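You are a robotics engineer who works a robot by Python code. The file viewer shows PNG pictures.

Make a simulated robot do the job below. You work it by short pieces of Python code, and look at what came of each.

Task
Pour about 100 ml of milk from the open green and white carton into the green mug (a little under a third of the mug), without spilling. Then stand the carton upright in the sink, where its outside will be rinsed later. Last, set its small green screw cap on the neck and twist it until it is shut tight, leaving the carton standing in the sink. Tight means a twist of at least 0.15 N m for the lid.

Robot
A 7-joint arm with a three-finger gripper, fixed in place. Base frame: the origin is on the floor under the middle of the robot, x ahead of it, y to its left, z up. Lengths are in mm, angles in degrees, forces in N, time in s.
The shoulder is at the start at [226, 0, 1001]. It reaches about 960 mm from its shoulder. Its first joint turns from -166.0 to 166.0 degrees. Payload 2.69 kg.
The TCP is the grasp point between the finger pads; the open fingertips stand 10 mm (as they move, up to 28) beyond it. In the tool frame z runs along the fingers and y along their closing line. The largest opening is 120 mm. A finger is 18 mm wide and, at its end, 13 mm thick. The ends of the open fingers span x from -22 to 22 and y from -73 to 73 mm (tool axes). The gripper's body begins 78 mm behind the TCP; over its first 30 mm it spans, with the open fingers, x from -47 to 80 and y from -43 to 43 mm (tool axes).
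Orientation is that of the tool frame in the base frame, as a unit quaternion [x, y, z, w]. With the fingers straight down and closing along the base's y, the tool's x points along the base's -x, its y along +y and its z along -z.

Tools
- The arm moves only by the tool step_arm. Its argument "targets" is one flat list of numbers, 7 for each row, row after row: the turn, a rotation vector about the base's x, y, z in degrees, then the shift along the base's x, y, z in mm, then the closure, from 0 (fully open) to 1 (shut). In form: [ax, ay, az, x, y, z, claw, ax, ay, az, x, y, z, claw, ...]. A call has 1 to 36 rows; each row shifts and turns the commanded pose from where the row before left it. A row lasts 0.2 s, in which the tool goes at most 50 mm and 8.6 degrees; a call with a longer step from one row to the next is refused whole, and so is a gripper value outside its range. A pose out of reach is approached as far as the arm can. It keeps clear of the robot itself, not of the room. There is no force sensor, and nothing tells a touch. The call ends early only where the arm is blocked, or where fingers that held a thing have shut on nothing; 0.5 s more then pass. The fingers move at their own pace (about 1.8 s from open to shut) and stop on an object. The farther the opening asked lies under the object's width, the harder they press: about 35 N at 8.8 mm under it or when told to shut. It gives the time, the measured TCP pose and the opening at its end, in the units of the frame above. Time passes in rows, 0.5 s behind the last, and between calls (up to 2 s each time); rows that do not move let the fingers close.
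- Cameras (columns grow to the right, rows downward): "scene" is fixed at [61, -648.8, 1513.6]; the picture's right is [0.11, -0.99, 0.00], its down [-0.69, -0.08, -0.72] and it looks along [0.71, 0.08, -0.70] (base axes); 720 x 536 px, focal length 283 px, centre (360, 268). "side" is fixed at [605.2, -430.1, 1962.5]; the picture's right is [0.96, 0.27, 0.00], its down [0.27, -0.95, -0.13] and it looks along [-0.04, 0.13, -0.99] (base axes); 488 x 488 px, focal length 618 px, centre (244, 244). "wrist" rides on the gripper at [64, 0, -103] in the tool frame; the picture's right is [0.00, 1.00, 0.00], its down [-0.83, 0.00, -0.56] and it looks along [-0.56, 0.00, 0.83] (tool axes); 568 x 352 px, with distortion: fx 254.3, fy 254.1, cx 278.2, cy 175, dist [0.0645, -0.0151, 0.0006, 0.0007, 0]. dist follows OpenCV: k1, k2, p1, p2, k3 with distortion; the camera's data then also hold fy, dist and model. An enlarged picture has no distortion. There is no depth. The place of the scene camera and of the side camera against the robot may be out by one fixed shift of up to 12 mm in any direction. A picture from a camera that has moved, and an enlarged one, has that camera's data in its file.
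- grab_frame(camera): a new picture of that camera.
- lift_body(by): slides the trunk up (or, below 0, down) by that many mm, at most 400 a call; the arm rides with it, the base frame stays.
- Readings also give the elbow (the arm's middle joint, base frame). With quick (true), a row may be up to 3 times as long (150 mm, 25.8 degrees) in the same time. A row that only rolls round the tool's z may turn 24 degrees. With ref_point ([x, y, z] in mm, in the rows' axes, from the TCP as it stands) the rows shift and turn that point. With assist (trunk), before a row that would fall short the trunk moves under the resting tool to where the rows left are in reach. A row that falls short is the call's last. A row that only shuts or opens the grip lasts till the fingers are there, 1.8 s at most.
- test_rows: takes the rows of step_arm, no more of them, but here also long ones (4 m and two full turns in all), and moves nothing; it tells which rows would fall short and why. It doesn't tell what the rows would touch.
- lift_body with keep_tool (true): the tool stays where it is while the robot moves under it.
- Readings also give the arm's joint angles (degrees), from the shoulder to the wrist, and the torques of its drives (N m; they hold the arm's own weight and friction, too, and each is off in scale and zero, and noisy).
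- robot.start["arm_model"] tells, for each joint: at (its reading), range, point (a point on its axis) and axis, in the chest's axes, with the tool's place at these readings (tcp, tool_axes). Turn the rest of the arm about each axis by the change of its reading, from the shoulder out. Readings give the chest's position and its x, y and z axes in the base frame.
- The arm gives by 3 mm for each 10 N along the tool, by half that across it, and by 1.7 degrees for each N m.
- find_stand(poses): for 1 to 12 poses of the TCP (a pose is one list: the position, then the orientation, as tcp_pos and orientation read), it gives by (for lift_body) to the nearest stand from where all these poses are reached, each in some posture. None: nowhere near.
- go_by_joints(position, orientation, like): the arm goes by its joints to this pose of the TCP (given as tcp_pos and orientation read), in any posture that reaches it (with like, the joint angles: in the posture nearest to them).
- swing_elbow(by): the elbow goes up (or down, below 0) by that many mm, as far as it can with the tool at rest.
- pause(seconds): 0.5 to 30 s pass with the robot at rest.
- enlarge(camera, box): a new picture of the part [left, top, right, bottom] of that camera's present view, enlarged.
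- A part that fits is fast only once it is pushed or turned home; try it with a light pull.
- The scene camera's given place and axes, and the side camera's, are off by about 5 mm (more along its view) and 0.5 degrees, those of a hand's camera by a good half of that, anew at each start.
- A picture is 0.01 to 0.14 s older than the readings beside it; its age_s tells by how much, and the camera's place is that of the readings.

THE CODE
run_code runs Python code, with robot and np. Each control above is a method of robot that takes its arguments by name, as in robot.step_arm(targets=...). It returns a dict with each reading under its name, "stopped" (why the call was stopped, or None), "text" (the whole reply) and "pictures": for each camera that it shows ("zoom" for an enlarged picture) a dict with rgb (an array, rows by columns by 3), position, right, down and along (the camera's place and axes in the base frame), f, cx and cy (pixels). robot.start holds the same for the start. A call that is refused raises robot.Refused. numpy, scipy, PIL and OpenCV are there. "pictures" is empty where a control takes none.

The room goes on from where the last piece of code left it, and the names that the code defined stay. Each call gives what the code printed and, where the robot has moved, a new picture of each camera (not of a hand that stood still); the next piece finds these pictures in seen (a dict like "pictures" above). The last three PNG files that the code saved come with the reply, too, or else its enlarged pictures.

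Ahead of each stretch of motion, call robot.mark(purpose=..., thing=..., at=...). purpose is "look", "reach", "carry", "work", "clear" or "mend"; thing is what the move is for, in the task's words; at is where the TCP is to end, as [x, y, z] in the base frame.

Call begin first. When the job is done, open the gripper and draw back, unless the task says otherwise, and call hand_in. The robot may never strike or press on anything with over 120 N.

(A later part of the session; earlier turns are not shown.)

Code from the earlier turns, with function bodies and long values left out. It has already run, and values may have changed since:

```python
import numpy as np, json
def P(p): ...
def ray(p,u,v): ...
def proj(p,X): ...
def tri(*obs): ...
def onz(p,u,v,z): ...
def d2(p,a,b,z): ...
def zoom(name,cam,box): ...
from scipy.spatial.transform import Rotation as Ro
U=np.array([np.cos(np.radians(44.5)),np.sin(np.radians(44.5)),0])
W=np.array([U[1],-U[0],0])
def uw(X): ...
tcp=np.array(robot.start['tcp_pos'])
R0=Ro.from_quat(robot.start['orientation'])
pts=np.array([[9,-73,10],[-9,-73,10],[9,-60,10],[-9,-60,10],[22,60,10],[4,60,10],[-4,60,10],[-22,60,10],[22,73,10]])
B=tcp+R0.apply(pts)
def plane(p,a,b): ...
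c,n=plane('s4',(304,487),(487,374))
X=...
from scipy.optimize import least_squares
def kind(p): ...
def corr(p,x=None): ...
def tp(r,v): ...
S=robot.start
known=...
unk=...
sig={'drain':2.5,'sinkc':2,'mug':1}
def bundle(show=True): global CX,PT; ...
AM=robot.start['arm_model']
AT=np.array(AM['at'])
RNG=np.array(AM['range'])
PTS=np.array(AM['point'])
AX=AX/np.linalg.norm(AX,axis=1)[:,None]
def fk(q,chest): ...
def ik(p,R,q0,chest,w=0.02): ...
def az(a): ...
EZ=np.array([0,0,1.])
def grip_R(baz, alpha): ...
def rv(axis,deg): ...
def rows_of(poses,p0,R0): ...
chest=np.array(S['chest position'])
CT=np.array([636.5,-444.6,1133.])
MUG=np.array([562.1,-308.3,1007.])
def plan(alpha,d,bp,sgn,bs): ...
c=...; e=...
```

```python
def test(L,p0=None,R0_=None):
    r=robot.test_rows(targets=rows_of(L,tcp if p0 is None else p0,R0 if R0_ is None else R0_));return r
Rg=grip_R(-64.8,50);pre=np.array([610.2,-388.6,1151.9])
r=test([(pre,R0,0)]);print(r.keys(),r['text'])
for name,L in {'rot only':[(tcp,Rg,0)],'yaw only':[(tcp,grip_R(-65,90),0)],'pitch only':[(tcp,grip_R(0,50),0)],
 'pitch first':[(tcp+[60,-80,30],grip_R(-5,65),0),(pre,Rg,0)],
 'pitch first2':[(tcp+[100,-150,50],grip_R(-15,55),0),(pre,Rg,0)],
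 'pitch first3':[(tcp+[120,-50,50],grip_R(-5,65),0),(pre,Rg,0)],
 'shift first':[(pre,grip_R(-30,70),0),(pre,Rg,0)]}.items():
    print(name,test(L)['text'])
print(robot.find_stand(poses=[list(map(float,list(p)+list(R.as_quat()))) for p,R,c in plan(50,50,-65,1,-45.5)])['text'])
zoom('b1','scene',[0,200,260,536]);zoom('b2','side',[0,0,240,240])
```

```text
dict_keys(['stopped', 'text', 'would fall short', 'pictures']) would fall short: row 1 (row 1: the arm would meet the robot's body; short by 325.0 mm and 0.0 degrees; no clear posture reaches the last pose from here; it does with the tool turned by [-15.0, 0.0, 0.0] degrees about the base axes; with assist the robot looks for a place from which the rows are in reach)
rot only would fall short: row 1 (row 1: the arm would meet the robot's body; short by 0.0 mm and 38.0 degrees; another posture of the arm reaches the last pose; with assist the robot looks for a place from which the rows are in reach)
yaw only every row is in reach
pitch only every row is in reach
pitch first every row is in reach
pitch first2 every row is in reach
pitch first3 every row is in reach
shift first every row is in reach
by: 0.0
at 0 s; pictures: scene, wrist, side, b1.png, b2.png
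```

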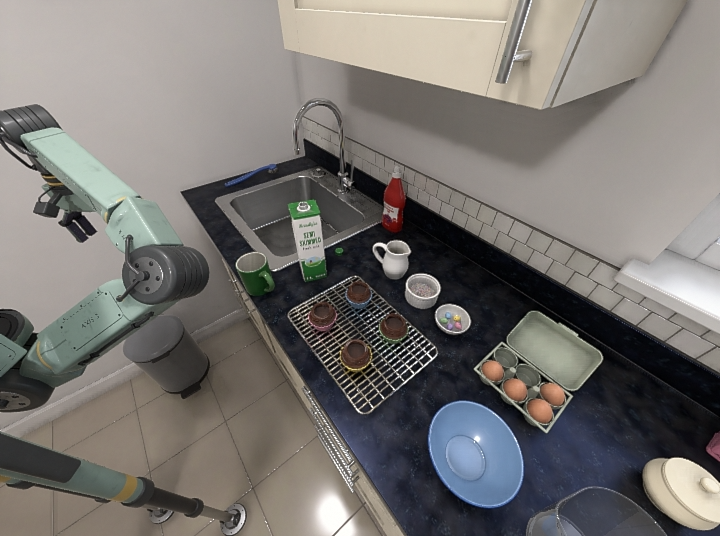

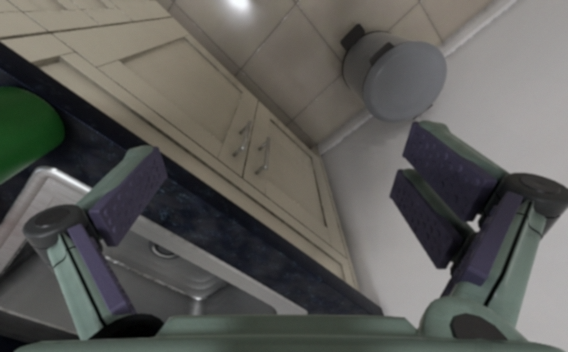

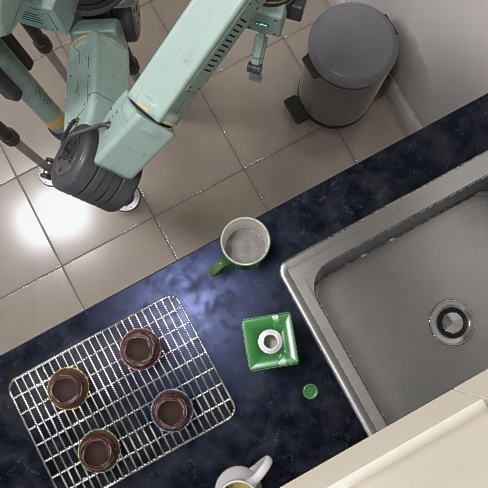

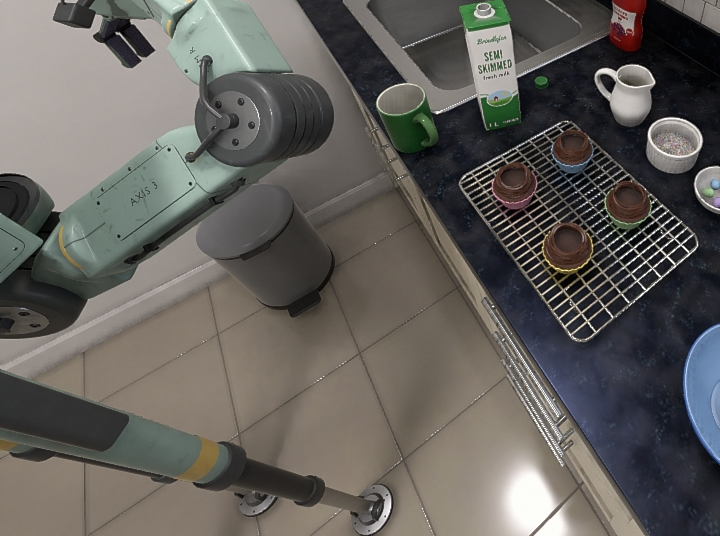

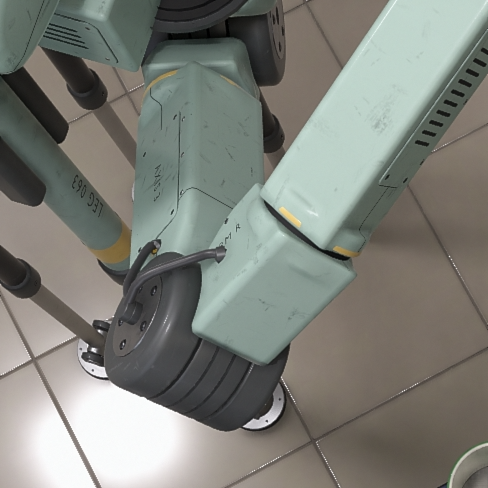

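```python
via=[(tcp+[70,-150,35],grip_R(-15,62),0)]
for alpha in (45,50,55):
  for bp,sg in [(-65,1),(-45,1),(-25,1),(-30,-1),(0,-1)]:
    L=via+plan(alpha,50,bp,sg,-45.5)
    print(alpha,bp,sg,test(L)['text'][:200])
CAP=np.array([731,-507.3,925.])
def lean_R(yaw,lean,laz): return rv(az(laz-90),lean)*grip_R(yaw,90)
print(lean_R(0,10,-45).apply([0,0,1]))
for lean in (0,3,5,8,12):
    R=lean_R(-45,lean,-45);p=CAP-EZ*10-R.apply([0,0,27])
    print(lean,robot.find_stand(poses=[list(map(float,list(p)+list(R.as_quat())))])['text'])
for u_,w_ in ((335,775),(345,785),(345,800),(345,820)):
    p=U*u_+W*w_+EZ*990;R=grip_R(-45,90)
    print(u_,w_,p,robot.find_stand(poses=[list(map(float,list(p)+list(R.as_quat())))])['text'])
c3=corr('s3');print('rim inner',[uw(onz(c3,*q,916)) for q in [(207,235),(320,440),(240,176),(440,67)]],'floor',[uw(onz(c3,*q,738)) for q in [(250,194),(400,109)]],'drain',uw(PT['drain']), 'far floor',uw(onz(corr('c6'),190,318,738)))
```

```text
45 -65 1 would fall short: row 9 (row 9: joint 4 at its end (1 is at the shoulder); short by 16.0 mm and 15.0 degrees; another posture of the arm reaches the last pose; with assist the robot looks for a place 
45 -45 1 every row is in reach
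45 -25 1 every row is in reach
45 -30 -1 every row is in reach
45 0 -1 would fall short: row 5, 6, 7, 8, 9, 10 (row 5: joint 7 at its end (1 is at the shoulder); short by 11.0 mm and 7.0 degrees; another posture of the arm reaches the last pose; with assist the robot loo
50 -65 1 every row is in reach
50 -45 1 every row is in reach
50 -25 1 every row is in reach
50 -30 -1 would fall short: row 9, 10 (row 9: the arm would meet the robot's body; short by 14.0 mm and 13.0 degrees; another posture of the arm reaches the last pose; with assist the robot looks for a place fr
50 0 -1 would fall short: row 5, 6, 7, 8, 9 (row 5: the arm would meet the robot's body; short by 10.0 mm and 6.0 degrees; another posture of the arm reaches the last pose; with assist the robot looks for a p
55 -65 1 every row is in reach
55 -45 1 every row is in reach
55 -25 1 every row is in reach
55 -30 -1 would fall short: row 8, 9, 10 (row 8: the arm would meet the robot's body; short by 2.0 mm and 10.0 degrees; another posture of the arm reaches the last pose; with assist the robot looks for a place 
55 0 -1 would fall short: row 5, 6, 7, 9 (row 5: joint 7 at its end (1 is at the shoulder); short by 9.0 mm and 5.0 degrees; another posture of the arm reaches the last pose; with assist the robot looks for a
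[ 0.1 -0.1 -1. ]
0 by: None
3 by: None
5 by: None
8 by: None
12 by: 0.0
335 775 [ 782.1 -318.   990. ] by: 0.0
345 785 [ 796.3 -318.1  990. ] by: None
345 800 [ 806.8 -328.8  990. ] by: None
345 820 [ 820.8 -343.1  990. ] by: None
rim inner [array([251.5, 739.5, 916. ]), array([250.8, 974.8, 916. ]), array([312.1, 702.2, 916. ]), array([556.1, 702.1, 916. ])] floor [array([343.6, 722.8, 738. ]), array([558.6, 719.4, 738. ])] drain [484.7 917.9 737.8] far floor [691.5 849.2 738. ]
at 0 s; pictures: scene, wrist, side
```

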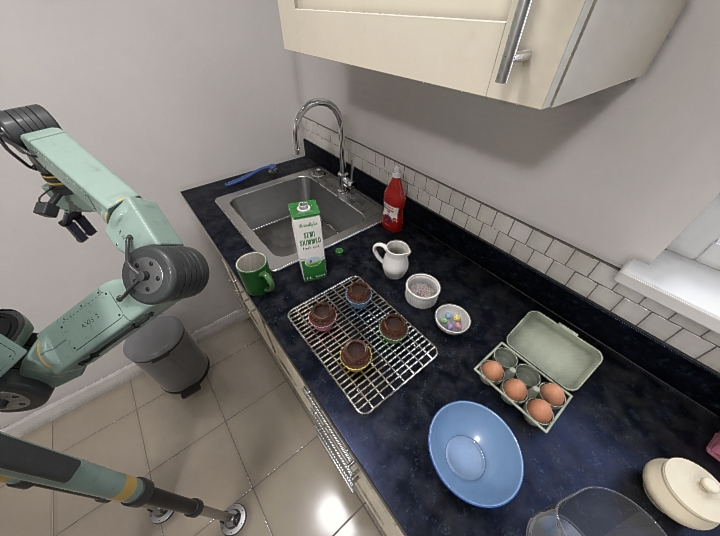

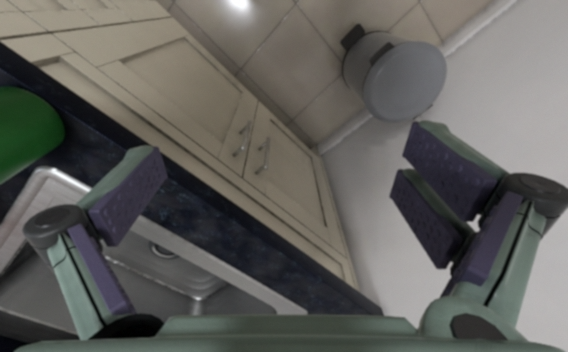

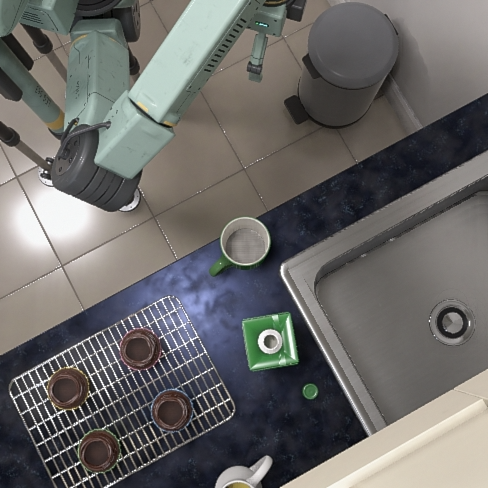

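```python
base=via+[(U*335+W*775+EZ*1050,grip_R(-45,60),0)]
for lean in (0,2,4,6,8,10,12):
    R=lean_R(-135,lean,-45);p=CAP-EZ*10-R.apply([0,0,27])
    print(lean,np.linalg.norm(p-R.apply([0,0,235.4])-chest-[100,0,0]).round(),test(base+[(p+[-20,20,50],R,0),(p,R,0)])['text'][:200])
for u_,w_ in ((335,775),(345,785),(345,800),(345,820)):
    p=U*u_+W*w_+EZ*990
    L=base+[(p,grip_R(y,90),0) for y in (-20,10,-60,-130,-200,-270,-300)]
    print(u_,w_,np.linalg.norm(p+EZ*235.4-chest-[100,0,0]).round(),test(L)['text'][:200])
```

```text
0 739.0 would fall short: row 4 (row 4: the arm is stretched; short by 49.0 mm and 0.0 degrees; no clear posture reaches the last pose from here; it does with the tool turned by [0.0, -30.0, 0.0] degrees abou
2 730.0 would fall short: row 4 (row 4: the arm is stretched; short by 15.0 mm and 0.0 degrees; no clear posture reaches the last pose from here; it does with the tool turned by [-11.0, -11.0, 0.0] degrees ab
4 721.0 every row is in reach
6 712.0 every row is in reach
8 703.0 every row is in reach
10 694.0 every row is in reach
12 684.0 every row is in reach
335 775 680.0 would fall short: row 4, 5 (row 4: joint 7 at its end (1 is at the shoulder); short by 1.0 mm and 20.0 degrees; another posture of the arm reaches the last pose; with assist the robot looks for a plac
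345 785 692.0 would fall short: row 4, 5 (row 4: joint 7 at its end (1 is at the shoulder); short by 0.0 mm and 23.0 degrees; another posture of the arm reaches the last pose; with assist the robot looks for a plac
345 800 705.0 would fall short: row 4, 5 (row 4: joint 7 at its end (1 is at the shoulder); short by 1.0 mm and 26.0 degrees; another posture of the arm reaches the last pose; with assist the robot looks for a plac
345 820 724.0 would fall short: row 3, 4, 5 (row 3: joint 7 at its end (1 is at the shoulder); short by 5.0 mm and 2.0 degrees; another posture of the arm reaches the last pose; with assist the robot looks for a pl
at 0 s; pictures: scene, wrist, side
```

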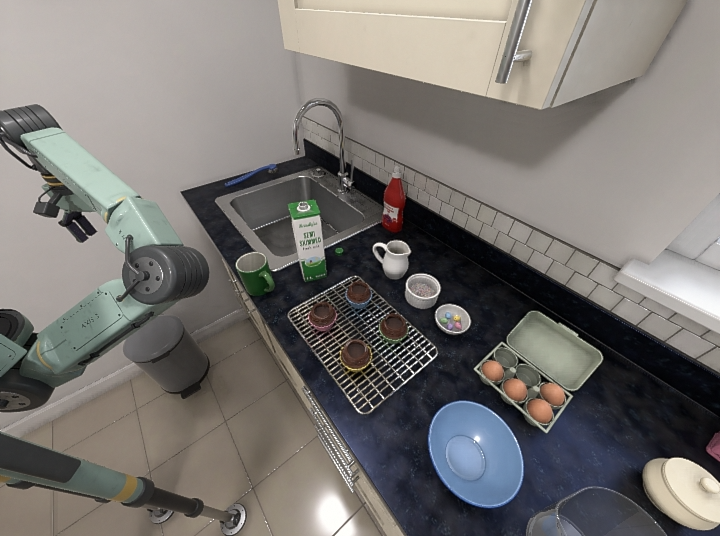

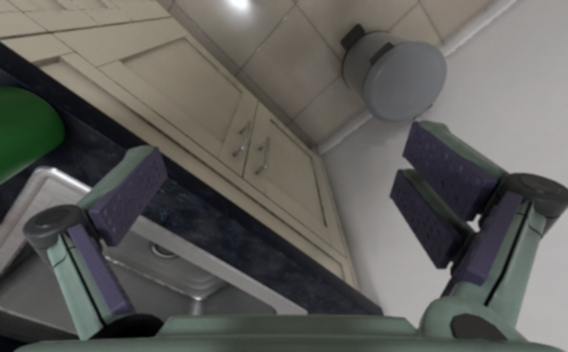

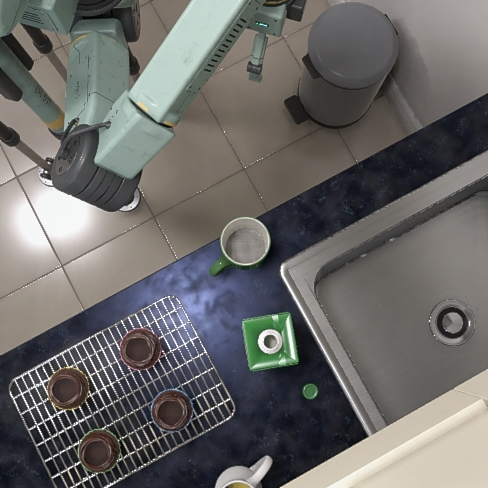

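```python
def intool(p,u,v,axis,val,r=S):
    c,d=ray(corr(p),u,v);Ri=Ro.from_quat(r['orientation']).inv();c=Ri.apply(c-np.array(r['tcp_pos']));d=Ri.apply(d)
    return c+d*(val-c[axis])/d[axis]
zoom('g4','wrist',[0,130,240,352]);zoom('g5','wrist',[340,110,568,352])
for n,q in {'pad end':(94,210),'prox top':(82,226),'prox bot':(126,312),'knuckle':(56,222),'knuckle out':(31,226)}.items(): print(n,intool('g3',*q,0,9 if 'kn' not in n else 12))
for n,q in {'knuckleL':(158,325),'knuckleR':(230,340)}.items(): print(n,intool('g2',*q,1,-70))
for n,q in {'body c1':(160,142),'body c2':(320,178),'body top':(340,65)}.items(): print(n,intool('g2',*q,1,-43))
for n,q in {'box':(420,103),'box in':(350,88)}.items(): print(n,intool('g2',*q,1,-20),intool('g2',*q,1,-15))
for q in [(178,333),(192,279),(243,280),(230,340),(303,364),(322,304)]: print(q,intool('g1',*q,1,20),intool('g1',*q,1,-20))
```

```text
pad end [  9.  -63.5 -36.4]
prox top [  9.  -62.9 -43.8]
prox bot [  9.  -36.2 -70.5]
knuckle [ 12.  -68.5 -45.2]
knuckle out [ 12.  -74.5 -46.8]
knuckleL [ 11.1 -70.  -31.3]
knuckleR [-10.4 -70.  -34.4]
body c1 [ 18.2 -43.  -86.8]
body c2 [-26.6 -43.  -90.8]
body top [ -28.4  -43.  -152.6]
box [ -47.4  -20.  -100.4] [-46.8 -15.  -90.8]
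box in [-28.1 -20.  -98.4] [-27.3 -15.  -88.8]
(178, 333) [  77.6   20.  -112.1] [ 100.7  -20.  -130.2]
(192, 279) [  62.2   20.  -124.1] [  86.2  -20.  -141.5]
(243, 280) [  49.5   20.  -116.1] [  74.2  -20.  -134. ]
(230, 340) [  66.5   20.  -102. ] [  90.2  -20.  -120.7]
(303, 364) [ 53.1  20.  -82.8] [  77.7  -20.  -102.7]
(322, 304) [ 33.7  20.  -96.4] [  59.4  -20.  -115.5]
at 0 s; pictures: g4.png, g5.png
```

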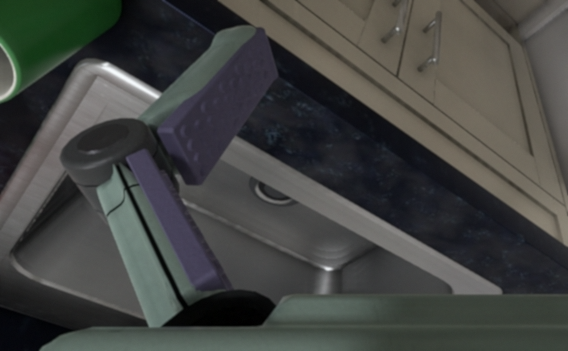

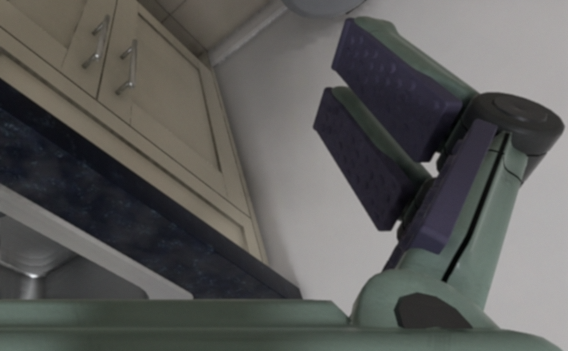

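```python
for n,q,x in [('tip',(264,28),9),('rear',(178,128),9),('rear low',(202,183),-9),('prox a',(147,150),8),('prox b',(217,275),8),('kn',(103,140),11)]: print(n,intool('g4',*q,0,x))
from scipy.interpolate import CubicSpline, PchipInterpolator
CMD={'p':tcp.copy(),'R':R0,'c':0.0}
LOG=[]
def path(way,vmax=42,wmax=7.5,ease=(True,True),n=None):
    """smooth rows through waypoints (p,R,closure) from the commanded pose"""
    Wp=[(CMD['p'],CMD['R'],CMD['c'])]+list(way)
    s=[0]
    for a,b in zip(Wp[:-1],Wp[1:]): s.append(s[-1]+max(np.linalg.norm(np.array(b[0])-a[0])/vmax,np.degrees((b[1]*a[1].inv()).magnitude())/wmax,.05))
    Q=[Wp[0][1].as_quat()]
    for w in Wp[1:]:
        q=w[1].as_quat();Q.append(q if q@Q[-1]>0 else -q)
    fp=PchipInterpolator(s,np.array([w[0] for w in Wp]));fq=PchipInterpolator(s,np.array(Q))
    t=np.linspace(0,s[-1],600);pp=fp(t);RR=Ro.from_quat(fq(t))
    L=np.concatenate([[0],np.cumsum(np.maximum(np.linalg.norm(np.diff(pp,axis=0),axis=1)/vmax,np.degrees((RR[1:]*RR[:-1].inv()).magnitude())/wmax)+1e-9)])
    N=n or 1
    while True:
        v=np.ones(N)
        for i,k in enumerate((.35,.7)):
            if i<N and ease[0]: v[i]=min(v[i],k)
            if i<N and ease[1]: v[N-1-i]=min(v[N-1-i],k)
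        if v.sum()>=L[-1]: break
        N+=1
    ts=np.interp(np.cumsum(v)/v.sum()*L[-1],L,t)
    return [(fp(x),Ro.from_quat(fq(x)),float(np.interp(x,s,[w[2] for w in Wp]))) for x in ts]
def check(L): return robot.test_rows(targets=rows_of(L,CMD['p'],CMD['R']))['text']
def go(L,quiet=False):
    global last
    for i in range(0,len(L),36):
        ch=L[i:i+36]
        r=robot.step_arm(targets=rows_of(ch,CMD['p'],CMD['R']))
        CMD.update(p=np.array(ch[-1][0],float),R=ch[-1][1],c=ch[-1][2]);last=r;LOG.append({k:v for k,v in r.items() if k!='pictures'})
        if not quiet or r['stopped']:
            print(r['text']);print('err',np.array(r['tcp_pos'])-CMD['p'],np.degrees((Ro.from_quat(r['orientation'])*CMD['R'].inv()).as_rotvec()).round(2).tolist())
        if r['stopped']: raise RuntimeError(r['stopped'])
    return r
def fl(p): return [float(round(v,1)) for v in p]
ALPHA=47;Rg=grip_R(-64.8,ALPHA);pg=CT-EZ*39-az(-64.8)*24
pre=pg-Rg.apply([0,0,80])
L=path([(tcp+[55,-150,28],grip_R(-17,62),.08),(pre,Rg,.2)])
t=check(L);print(len(L),t)
if 'every row' in t:
    robot.mark(purpose='reach',thing='green and white carton',at=fl(pg))
    go(L)
```

```text
tip [  9.  -59.6   9.2]
rear [  9.  -60.1 -36.2]
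rear low [ -9.  -61.6 -35.3]
prox a [  8.  -63.6 -41.7]
prox b [  8.  -37.1 -67.7]
kn [ 11.  -70.8 -42.1]
14 every row is in reach
t: 3.3
tcp_pos: [603.2, -374.0, 1151.4]
orientation: [0.499, 0.786, -0.196, 0.308]
opening: 97.7
joint angles: [94.1, 112.0, -55.4, 103.1, -103.0, 107.1, -109.0]
joint torques: [0.68, 14.94, 6.99, -4.29, -1.06, -0.31, 0.15]
elbow: [233.6, -323.7, 1152.8]
joints allow a turn about the tool's z of: [280.0, 0.0]
trunk travel left (down, up): [-578.0, 36.0]
chest position: [126.8, 0.0, 999.9]
chest axes: [[1.0, 0.0, -0.0001], [0.0, 1.0, 0.0], [0.0001, 0.0, 1.0]]
err [ 0.1 -0.5 -1.1] [0.14, 0.11, -0.04]
at 3 s; pictures: scene, wrist, side
```

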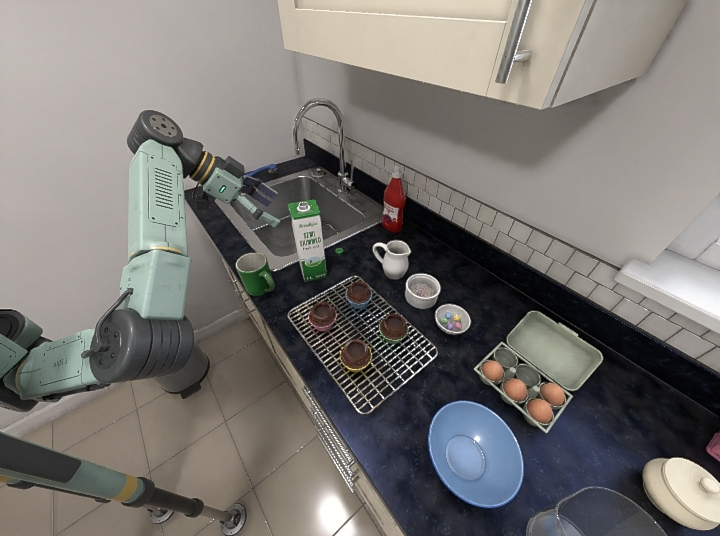

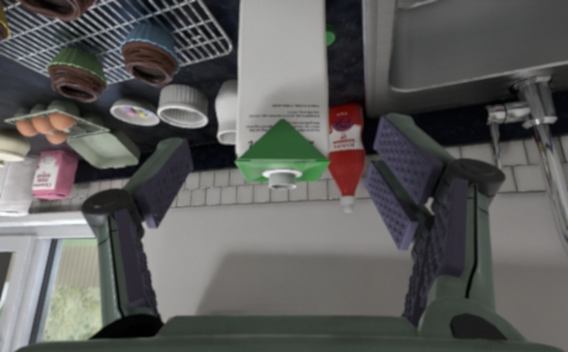

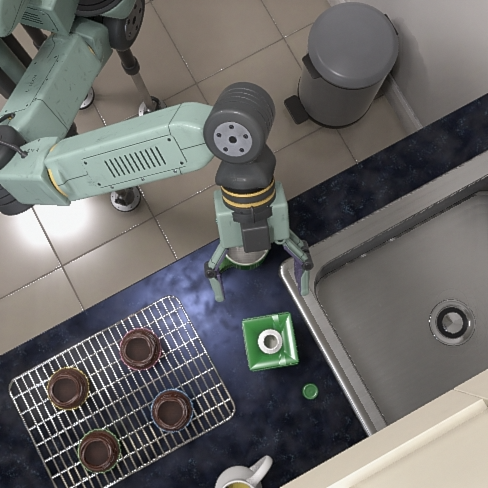

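```python
S1=last
zoom('w3','wrist',[200,105,360,205]);zoom('s7','side',[195,225,325,355]);zoom('c8','scene',[215,160,325,240])
for n in ('neck','t1','t2','t3','t4'): print(n,proj(corr('w3'),PT[n]))
for v in ([-9,-48.8,18],[-9,-61.8,18],[-22,48.8,18],[-22,61.8,18],[22,48.8,18],[9,-61.8,18]): print(v,proj(corr('s7'),tp(S1,v)),proj(corr('c8'),tp(S1,v)))
```

```text
neck [[288.4 296.8]]
t1 [[122.6 203.3]]
t2 [[161.6 276.1]]
t3 [[462.  205.8]]
t4 [[411.3 276.6]]
[-9, -48.8, 18] [[119.  292.5]] [[430.9 397.4]]
[-9, -61.8, 18] [[ 82.5 298.3]] [[435.8 418.3]]
[-22, 48.8, 18] [[399.1 274.2]] [[419.3 232.4]]
[-22, 61.8, 18] [[435.8 268.3]] [[415.1 215.9]]
[22, 48.8, 18] [[376.7 189.7]] [[349.  315.5]]
[9, -61.8, 18] [[ 78.5 262.9]] [[403.3 455. ]]
at 3 s; pictures: w3.png, s7.png, c8.png
```

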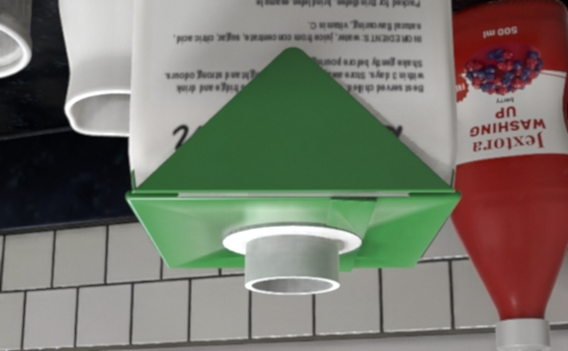

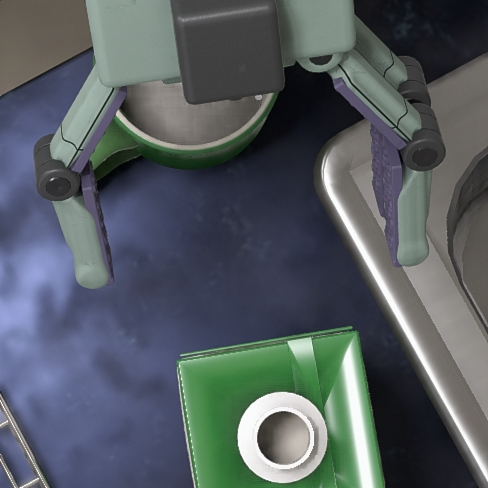

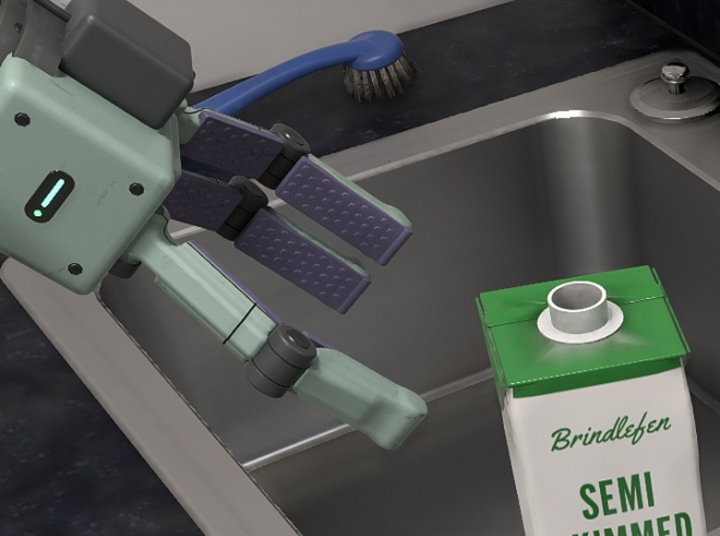

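```python
for n,q in {'neck':(292,285),'t1':(126,197),'t2':(168,267),'t3':(460,197),'t4':(416,267)}.items(): unk[n].append(('w3',)+q)
known+=[(tp(S1,[-22,48.8,17]),'c8',412,231,1),(tp(S1,[22,48.8,17]),'c8',343,314,1),(tp(S1,[-22,48.8,17]),'s7',394,266,1),(tp(S1,[-9,-48.8,17]),'s7',114,284,1)]
bundle()
for z in (905,910): print(onz(corr('c3'),225,418,z),onz(corr('c3'),420,374,z))
e=PT['t3']-PT['t1']+PT['t4']-PT['t2'];print(np.degrees(np.arctan2(e[1],e[0])),np.linalg.norm(e)/2)
```

```text
cost 13.028939013587276 [-3.08, -3.02, -0.92, -0.58, 1.72, 2.3, 0.05, -0.05, -0.39, -0.44, 0.97, -4.79, 0.04, -0.28, -0.31, -2.06, -2.29, -0.04, 0.03, -0.0, 0.14]
neck [ 638.4 -446.  1142.2] [[0.0, 0.0], [-0.0, 0.4], [0.2, 0.3]]
t1 [ 595.2 -430.7 1130.6] [[-0.3, -0.2], [0.2, -0.1], [0.2, -0.1]]
t2 [ 622.9 -489.7 1130.8] [[0.2, 0.0], [-0.0, 0.1], [-0.2, 0.1]]
t3 [ 653.7 -402.5 1131.1] [[-0.4, 0.2], [-0.1, 0.2], [0.5, 0.2]]
t4 [ 682.1 -461.4 1130.9] [[0.2, -0.2], [0.1, 0.1], [-0.2, 0.1]]
cap [ 733.6 -508.4  920.9] [[-0.0, -0.1], [0.1, -0.0]]
mug [ 563.1 -308.9 1005. ] [[-0.0, -0.1], [0.1, -0.0]]
drain [ 990.9 -314.6  737.9] [[1.4, -1.0], [-1.3, -1.2]]
sinkc [ 628.5 -321.9  914.7] [[-2.9, 2.4], [1.9, -0.3], [-1.0, -2.5]]
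[('g1', [1.0, 0.3]), ('g1', [-0.2, 0.5]), ('g1', [-0.0, -0.0]), ('g1', [-0.7, -0.2]), ('g2', [-0.0, -1.1]), ('w2', [0.1, -0.5]), ('w2', [-0.6, -0.1]), ('g3', [-0.2, -0.2]), ('g3', [-0.1, 0.1]), ('g3', [-0.2, -0.6]), ('g3', [-0.0, 0.3]), ('c8', [-0.1, -0.8]), ('c8', [-0.5, -0.7]), ('s7', [0.4, 0.5]), ('s7', [0.6, 0.3])]
[ 601.5 -428.5  905. ] [ 628.7 -487.3  905. ]
[ 597.1 -430.3  910. ] [ 624.  -488.7  910. ]
25.60927598907654 65.29159329256926
at 3 s; pictures: none, as the robot has not moved
```

```python
CT=np.array([638.4,-446.0,1130.8]);MUG=np.array([563.1,-308.9,1005.]);BAZ=-64.4
Rg=grip_R(BAZ,ALPHA);pg=CT-EZ*40-az(BAZ)*20
L=path([(pg+[0,0.4,1.0],Rg,.3)],vmax=25)
L+=[(L[-1][0],Rg,1.0)]
robot.mark(purpose='reach',thing='green and white carton',at=fl(pg))
G=go(L)
zoom('w4','wrist',[130,100,430,330]);zoom('s8','side',[205,260,335,390]);zoom('c9','scene',[235,170,345,250]);
```

```text
t: 6.0
tcp_pos: [630.4, -429.1, 1090.8]
orientation: [0.496, 0.788, -0.195, 0.308]
opening: 66.1
joint angles: [93.8, 106.9, -63.5, 101.0, -109.4, 99.1, -111.7]
joint torques: [0.94, 15.93, 8.15, -3.65, -1.18, -0.29, 0.19]
elbow: [234.3, -341.6, 1118.9]
joints allow a turn about the tool's z of: [290.0, -60.0]
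trunk travel left (down, up): [-578.0, 36.0]
chest position: [126.7, 0.0, 1000.0]
chest axes: [[1.0, 0.0, 0.0], [0.0, 1.0, 0.0], [0.0, 0.0, 1.0]]
err [ 0.6 -1.5 -1. ] [0.17, 0.2, -0.02]
at 6 s; pictures: scene, wrist, side, w4.png, s8.png, c9.png
```

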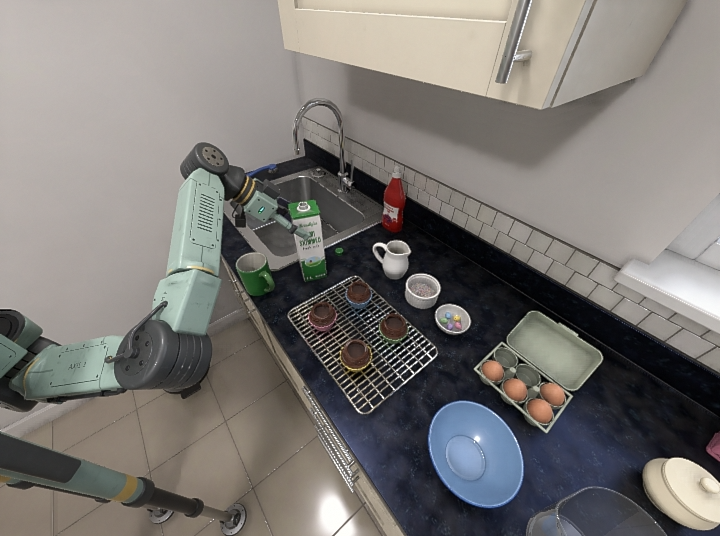

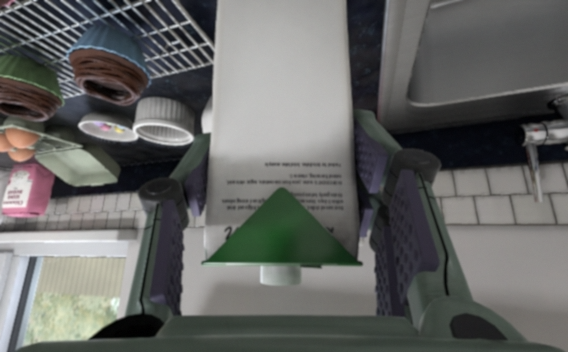

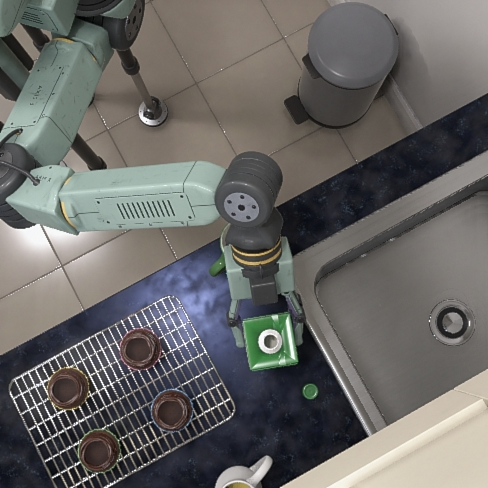

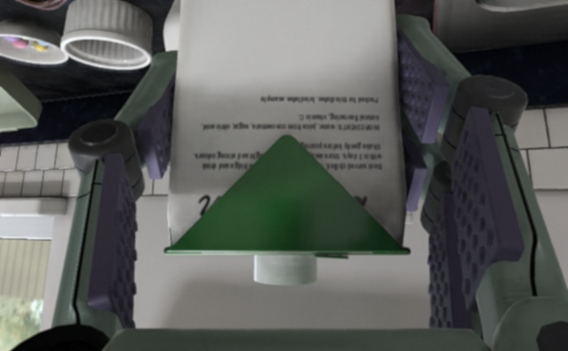

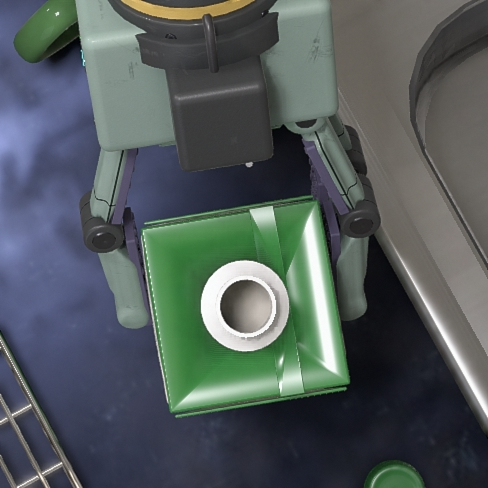

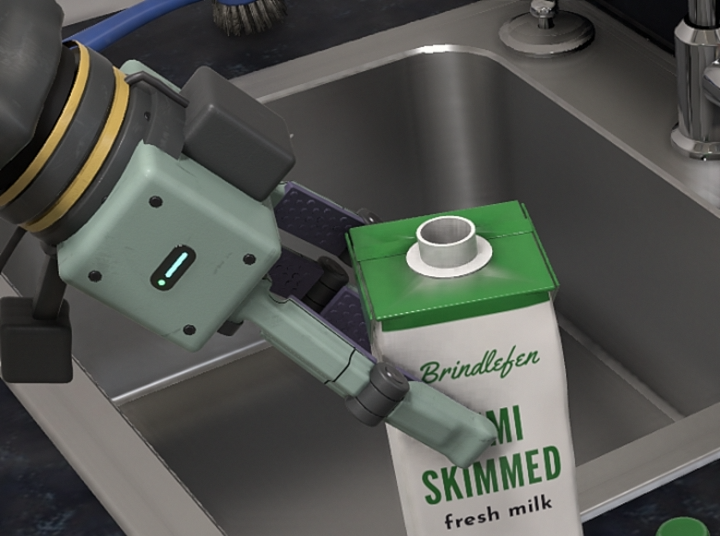

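```python
def cart_R(baz): return Ro.from_matrix(np.stack([az(baz),az(baz+90),EZ],1))
nk=tri((corr('s8'),248,306),(corr('c9'),446,231))[0];print('neck',nk)
Rc=cart_R(BAZ);oc=np.array([nk[0],nk[1],1130.8])
T_p=Rc.inv().apply(np.array(G['tcp_pos'])-oc);T_R=Rc.inv()*Ro.from_quat(G['orientation']);print(T_p)
def boxpts(x,y,z,st=4):
    g=np.meshgrid(*[np.linspace(a,b,max(2,int(abs(b-a)/st)+1)) for a,b in (x,y,z)],indexing='ij');g=np.stack(g,-1)
    m=np.ones(g.shape[:3],bool);m[1:-1,1:-1,1:-1]=False;return g[m]
parts={'f1':boxpts((-9,9),(-50,-33),(-20,27)),'k1':boxpts((-12,12),(-52,-35),(-36,-18)),'p1':boxpts((-10,10),(-48,-25),(-80,-36)),
 'body':boxpts((-28,28),(-43,43),(-155,-80)),'box':boxpts((-47,-25),(-18,18),(-130,-85)),'cam':boxpts((45,82),(-20,20),(-130,-92)),'wr':boxpts((-50,50),(-50,50),(-290,-155),10)}
cartpts=boxpts((-34,34),(-34,34),(-220,0))
def tool_of(o,R): return o+R.apply(T_p),R*T_R
def cart_of(p,R):
    Rc=R*T_R.inv();return p-Rc.apply(T_p),Rc
def dmug(X):
    r=np.linalg.norm(X[:,:2]-MUG[:2],axis=1);return np.hypot(np.maximum(r-40,0),np.maximum(X[:,2]-MUG[2],0)).min()
def clear(p,R):
    o,Rc=cart_of(p,R);C=o+Rc.apply(cartpts)
    return dict(tilt=round(float(np.degrees(np.arccos(Rc.apply(EZ)[2]))),1),cart=round(dmug(C)),zmin=round(C[:,2].min()),**{k:round(dmug(p+R.apply(v))) for k,v in parts.items()})
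BP=-50;N=az(BP-90);LIP=np.array([0,-10,11.5])
def pour(th,h=None,back=14,side=2):
    R=rv(az(BP),th)*cart_R(BP)
    if h is None:
        low=(R.apply(cartpts)-R.apply(LIP))[:,2].min()
        a,b=930-low-MUG[2],np.interp(th,[50,60,70,80,90,110],[54,48,43,38,33,30]);h=np.logaddexp(a/5,b/5)*5
    lip=MUG-N*back-az(BP)*side+EZ*h
    return tool_of(lip-R.apply(LIP),R)+(1.0,)
for th in (40,50,55,60,65,70,75,80,85,90,95): print(pour(th)[0],clear(*pour(th)[:2]))
way=[tool_of(oc+[2,3,26],cart_R(BAZ))+(1.,),tool_of(np.array([650,-375,1160.]),rv(az(-58),8)*cart_R(-58))+(1.,),pour(40)]
L=path(way,vmax=24,wmax=5.5)
for p,R,c in L: print(p,clear(p,R))
print(check(L+[pour(t) for t in (50,60,70,80,90,97)]))
print(robot.grab_frame(camera='wrist')['text'])
```

```text
neck [ 639.  -445.7 1142. ]
[-18.7  -0.6 -40. ]
[ 591.4 -258.1 1089.4] {'tilt': 40.0, 'cart': 32, 'zmin': 930, 'f1': 32, 'k1': 55, 'p1': 70, 'body': 104, 'box': 135, 'cam': 126, 'wr': 169}
[ 595.4 -254.8 1071.3] {'tilt': 50.0, 'cart': 30, 'zmin': 930, 'f1': 14, 'k1': 31, 'p1': 45, 'body': 79, 'box': 106, 'cam': 108, 'wr': 142}
[ 597.  -253.5 1060.6] {'tilt': 55.0, 'cart': 25, 'zmin': 930, 'f1': 8, 'k1': 19, 'p1': 32, 'body': 65, 'box': 89, 'cam': 99, 'wr': 127}
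[ 598.3 -252.4 1049.2] {'tilt': 60.0, 'cart': 17, 'zmin': 930, 'f1': 0, 'k1': 6, 'p1': 18, 'body': 49, 'box': 72, 'cam': 90, 'wr': 113}
[ 599.3 -251.5 1040.3] {'tilt': 65.0, 'cart': 9, 'zmin': 934, 'f1': 0, 'k1': 0, 'p1': 6, 'body': 35, 'box': 57, 'cam': 85, 'wr': 101}
[ 600.  -250.9 1039.4] {'tilt': 70.0, 'cart': 8, 'zmin': 946, 'f1': 0, 'k1': 0, 'p1': 2, 'body': 28, 'box': 50, 'cam': 84, 'wr': 95}
[ 600.5 -250.5 1041.3] {'tilt': 75.0, 'cart': 8, 'zmin': 962, 'f1': 3, 'k1': 0, 'p1': 4, 'body': 23, 'box': 45, 'cam': 83, 'wr': 90}
[ 600.6 -250.4 1043.3] {'tilt': 80.0, 'cart': 9, 'zmin': 979, 'f1': 6, 'k1': 2, 'p1': 5, 'body': 20, 'box': 39, 'cam': 83, 'wr': 87}
[ 600.4 -250.5 1045.4] {'tilt': 85.0, 'cart': 9, 'zmin': 996, 'f1': 9, 'k1': 5, 'p1': 8, 'body': 17, 'box': 33, 'cam': 83, 'wr': 84}
[ 600.  -250.9 1047.4] {'tilt': 90.0, 'cart': 9, 'zmin': 1014, 'f1': 13, 'k1': 8, 'p1': 10, 'body': 16, 'box': 28, 'cam': 83, 'wr': 81}
[ 599.2 -251.6 1051.1] {'tilt': 95.0, 'cart': 9, 'zmin': 1014, 'f1': 15, 'k1': 10, 'p1': 12, 'body': 15, 'box': 23, 'cam': 83, 'wr': 79}
[ 630.4 -427.4 1100.2] {'tilt': 0.1, 'cart': 81, 'zmin': 920, 'f1': 128, 'k1': 127, 'p1': 132, 'body': 136, 'box': 183, 'cam': 107, 'wr': 175}
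[ 632.3 -426.2 1116.7] {'tilt': 0.0, 'cart': 80, 'zmin': 937, 'f1': 138, 'k1': 140, 'p1': 146, 'body': 153, 'box': 199, 'cam': 124, 'wr': 191}
[ 638.4 -403.4 1119.3] {'tilt': 2.1, 'cart': 63, 'zmin': 938, 'f1': 126, 'k1': 132, 'p1': 141, 'body': 153, 'box': 197, 'cam': 126, 'wr': 192}
[ 642.3 -379.8 1120. ] {'tilt': 4.7, 'cart': 46, 'zmin': 938, 'f1': 113, 'k1': 123, 'p1': 134, 'body': 151, 'box': 194, 'cam': 125, 'wr': 191}
[ 644.3 -356.  1120.3] {'tilt': 8.1, 'cart': 33, 'zmin': 937, 'f1': 99, 'k1': 115, 'p1': 129, 'body': 149, 'box': 192, 'cam': 124, 'wr': 189}
[ 642.  -332.3 1118.8] {'tilt': 13.0, 'cart': 25, 'zmin': 936, 'f1': 85, 'k1': 107, 'p1': 122, 'body': 143, 'box': 187, 'cam': 124, 'wr': 185}
[ 635.8 -311.8 1114.9] {'tilt': 18.3, 'cart': 24, 'zmin': 933, 'f1': 72, 'k1': 99, 'p1': 114, 'body': 135, 'box': 180, 'cam': 124, 'wr': 180}
[ 627.2 -294.7 1109.7] {'tilt': 23.6, 'cart': 28, 'zmin': 931, 'f1': 61, 'k1': 89, 'p1': 104, 'body': 125, 'box': 170, 'cam': 125, 'wr': 176}
[ 616.8 -280.4 1103.5] {'tilt': 28.9, 'cart': 32, 'zmin': 930, 'f1': 52, 'k1': 78, 'p1': 93, 'body': 115, 'box': 160, 'cam': 126, 'wr': 172}
[ 605.  -268.5 1096.8] {'tilt': 34.3, 'cart': 33, 'zmin': 929, 'f1': 42, 'k1': 67, 'p1': 81, 'body': 108, 'box': 147, 'cam': 127, 'wr': 170}
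[ 596.  -261.4 1091.9] {'tilt': 38.1, 'cart': 33, 'zmin': 930, 'f1': 36, 'k1': 59, 'p1': 73, 'body': 105, 'box': 139, 'cam': 127, 'wr': 169}
[ 591.4 -258.1 1089.4] {'tilt': 40.0, 'cart': 32, 'zmin': 930, 'f1': 32, 'k1': 55, 'p1': 70, 'body': 104, 'box': 135, 'cam': 126, 'wr': 169}
every row is in reach
taken
at 6 s; pictures: scene, wrist, side
```

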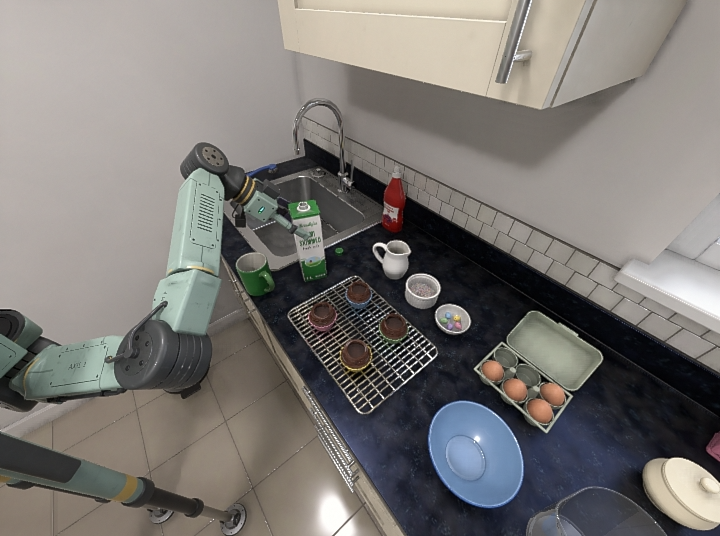

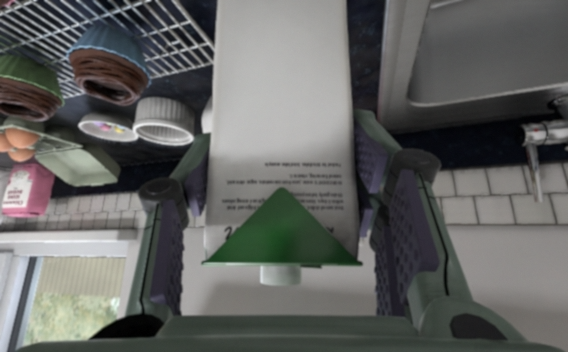

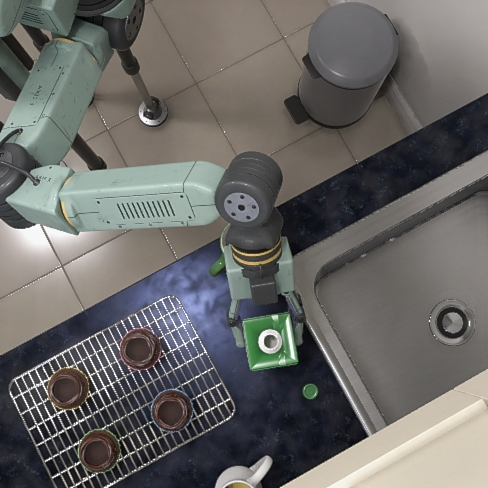

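```python
robot.mark(purpose='carry',thing='green and white carton',at=fl(pour(40)[0]))
G2=go(path([way[0]],vmax=16))
def jac(r,X):
    _,_,js,ax=fk(np.array(r['joint angles']),np.array(r['chest position']))
    return np.array([np.cross(a,X-j)[2] for a,j in zip(ax,js)])/1000
J=jac(G2,oc-EZ*120);dt=np.array(G2['joint torques'])-G['joint torques'];print(J.round(3).tolist(),dt.round(2).tolist(),(dt/J)[1:].round(1))
zoom('w5','wrist',[130,100,430,330]);
```

```text
t: 7.4
tcp_pos: [632.0, -426.0, 1114.3]
orientation: [0.497, 0.789, -0.194, 0.306]
opening: 66.1
joint angles: [92.7, 109.2, -62.2, 97.7, -107.6, 100.2, -113.4]
joint torques: [0.91, 19.28, 11.63, -4.38, -2.62, -0.92, 0.13]
elbow: [239.8, -334.5, 1133.1]
joints allow a turn about the tool's z of: [290.0, -50.0]
trunk travel left (down, up): [-578.0, 36.0]
chest position: [127.1, -0.3, 999.9]
chest axes: [[1.0, 0.0, -0.0006], [0.0, 1.0, 0.0004], [0.0006, -0.0004, 1.0]]
err [-0.4  0.1 -2.5] [0.26, 0.14, -0.04]
code20:7: RuntimeWarning: divide by zero encountered in divide
  J=jac(G2,oc-EZ*120);dt=np.array(G2['joint torques'])-G['joint torques'];print(J.round(3).tolist(),dt.round(2).tolist(),(dt/J)[1:].round(1))
[-0.0, 0.425, 0.408, -0.074, -0.162, -0.068, -0.002] [-0.03, 3.35, 3.48, -0.73, -1.44, -0.63, -0.06] [ 7.9  8.5  9.8  8.9  9.2 29.9]
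at 7 s; pictures: scene, wrist, side, w5.png
```

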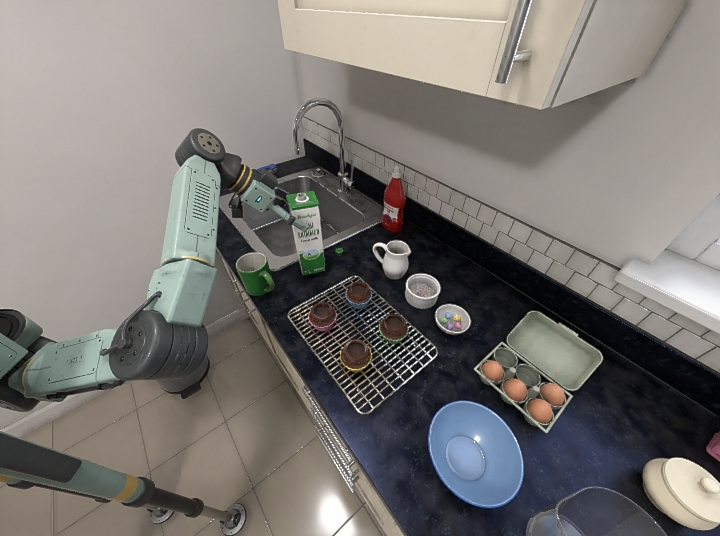

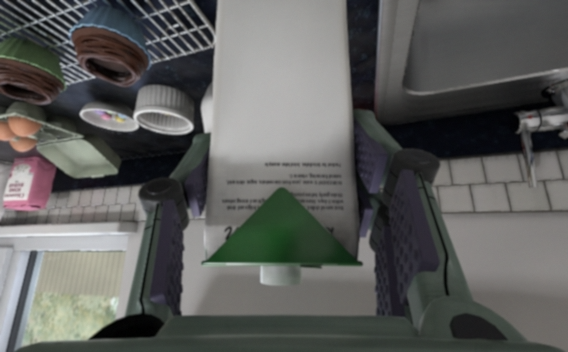

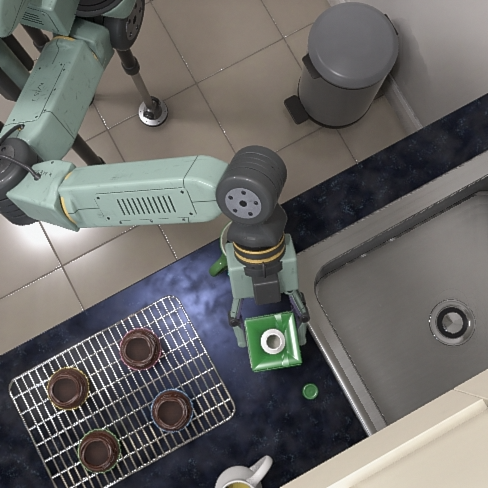

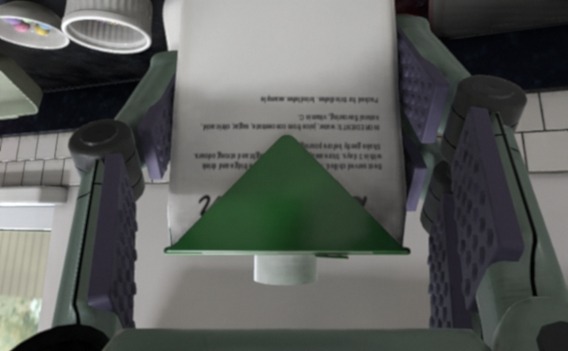

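```python
SAG=np.array([0,0,2.5])
def pour(th,h=None,back=14,side=5):
    R=rv(az(BP),th)*cart_R(BP)
    if h is None:
        low=(R.apply(cartpts)-R.apply(LIP))[:,2].min()
        a,b=930-low-MUG[2],np.interp(th,[50,60,70,80,90,110],[66,60,52,43,34,30]);h=np.logaddexp(a/5,b/5)*5
    lip=MUG-N*back-az(BP)*side+EZ*h+SAG
    return tool_of(lip-R.apply(LIP),R)+(1.0,)
for th in (45,55,60,65,70,75,80,85): print(clear(pour(th)[0]-SAG,pour(th)[1]))
L=path([way[1],pour(45)],vmax=22,wmax=4.5)
print(min(clear(p-SAG,R)['cart'] for p,R,c in L),min(clear(p-SAG,R)['zmin'] for p,R,c in L))
t=check(L+[pour(t) for t in (55,65,75,85)]);print(t)
if 'every row' in t:
    robot.mark(purpose='carry',thing='green and white carton',at=fl(pour(45)[0]))
    go(L)
    zoom('w6','wrist',[130,100,430,330]);zoom('s9','side',[190,175,330,315]);zoom('c10','scene',[195,200,325,300]);
```

```text
{'tilt': 45.0, 'cart': 32, 'zmin': 930, 'f1': 22, 'k1': 43, 'p1': 58, 'body': 94, 'box': 122, 'cam': 119, 'wr': 158}
{'tilt': 55.0, 'cart': 25, 'zmin': 930, 'f1': 8, 'k1': 20, 'p1': 33, 'body': 67, 'box': 90, 'cam': 101, 'wr': 129}
{'tilt': 60.0, 'cart': 19, 'zmin': 933, 'f1': 3, 'k1': 9, 'p1': 21, 'body': 53, 'box': 75, 'cam': 94, 'wr': 116}
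{'tilt': 65.0, 'cart': 16, 'zmin': 942, 'f1': 2, 'k1': 4, 'p1': 14, 'body': 43, 'box': 65, 'cam': 91, 'wr': 107}
{'tilt': 70.0, 'cart': 16, 'zmin': 955, 'f1': 3, 'k1': 2, 'p1': 11, 'body': 37, 'box': 59, 'cam': 90, 'wr': 101}
{'tilt': 75.0, 'cart': 15, 'zmin': 969, 'f1': 5, 'k1': 2, 'p1': 8, 'body': 30, 'box': 52, 'cam': 88, 'wr': 95}
{'tilt': 80.0, 'cart': 14, 'zmin': 984, 'f1': 8, 'k1': 5, 'p1': 8, 'body': 25, 'box': 45, 'cam': 87, 'wr': 90}
{'tilt': 85.0, 'cart': 12, 'zmin': 999, 'f1': 11, 'k1': 7, 'p1': 10, 'body': 21, 'box': 37, 'cam': 87, 'wr': 86}
25 928
every row is in reach
t: 10.7
tcp_pos: [593.1, -255.1, 1082.2]
orientation: [0.488, 0.726, 0.172, 0.453]
opening: 66.6
joint angles: [102.5, 80.1, -42.5, 135.0, -101.8, 86.2, -87.4]
joint torques: [0.81, 13.62, 9.93, -4.4, -2.13, -2.9, 0.5]
elbow: [170.6, -358.5, 965.5]
joints allow a turn about the tool's z of: [270.0, -80.0]
trunk travel left (down, up): [-578.0, 36.0]
chest position: [125.7, 0.5, 1001.3]
chest axes: [[1.0, 0.0, -0.0007], [0.0, 1.0, 0.0002], [0.0007, -0.0002, 1.0]]
err [ 1.5 -1.  -1.2] [-0.71, 0.87, 0.08]
at 11 s; pictures: scene, wrist, side, w6.png, s9.png, c10.png
```

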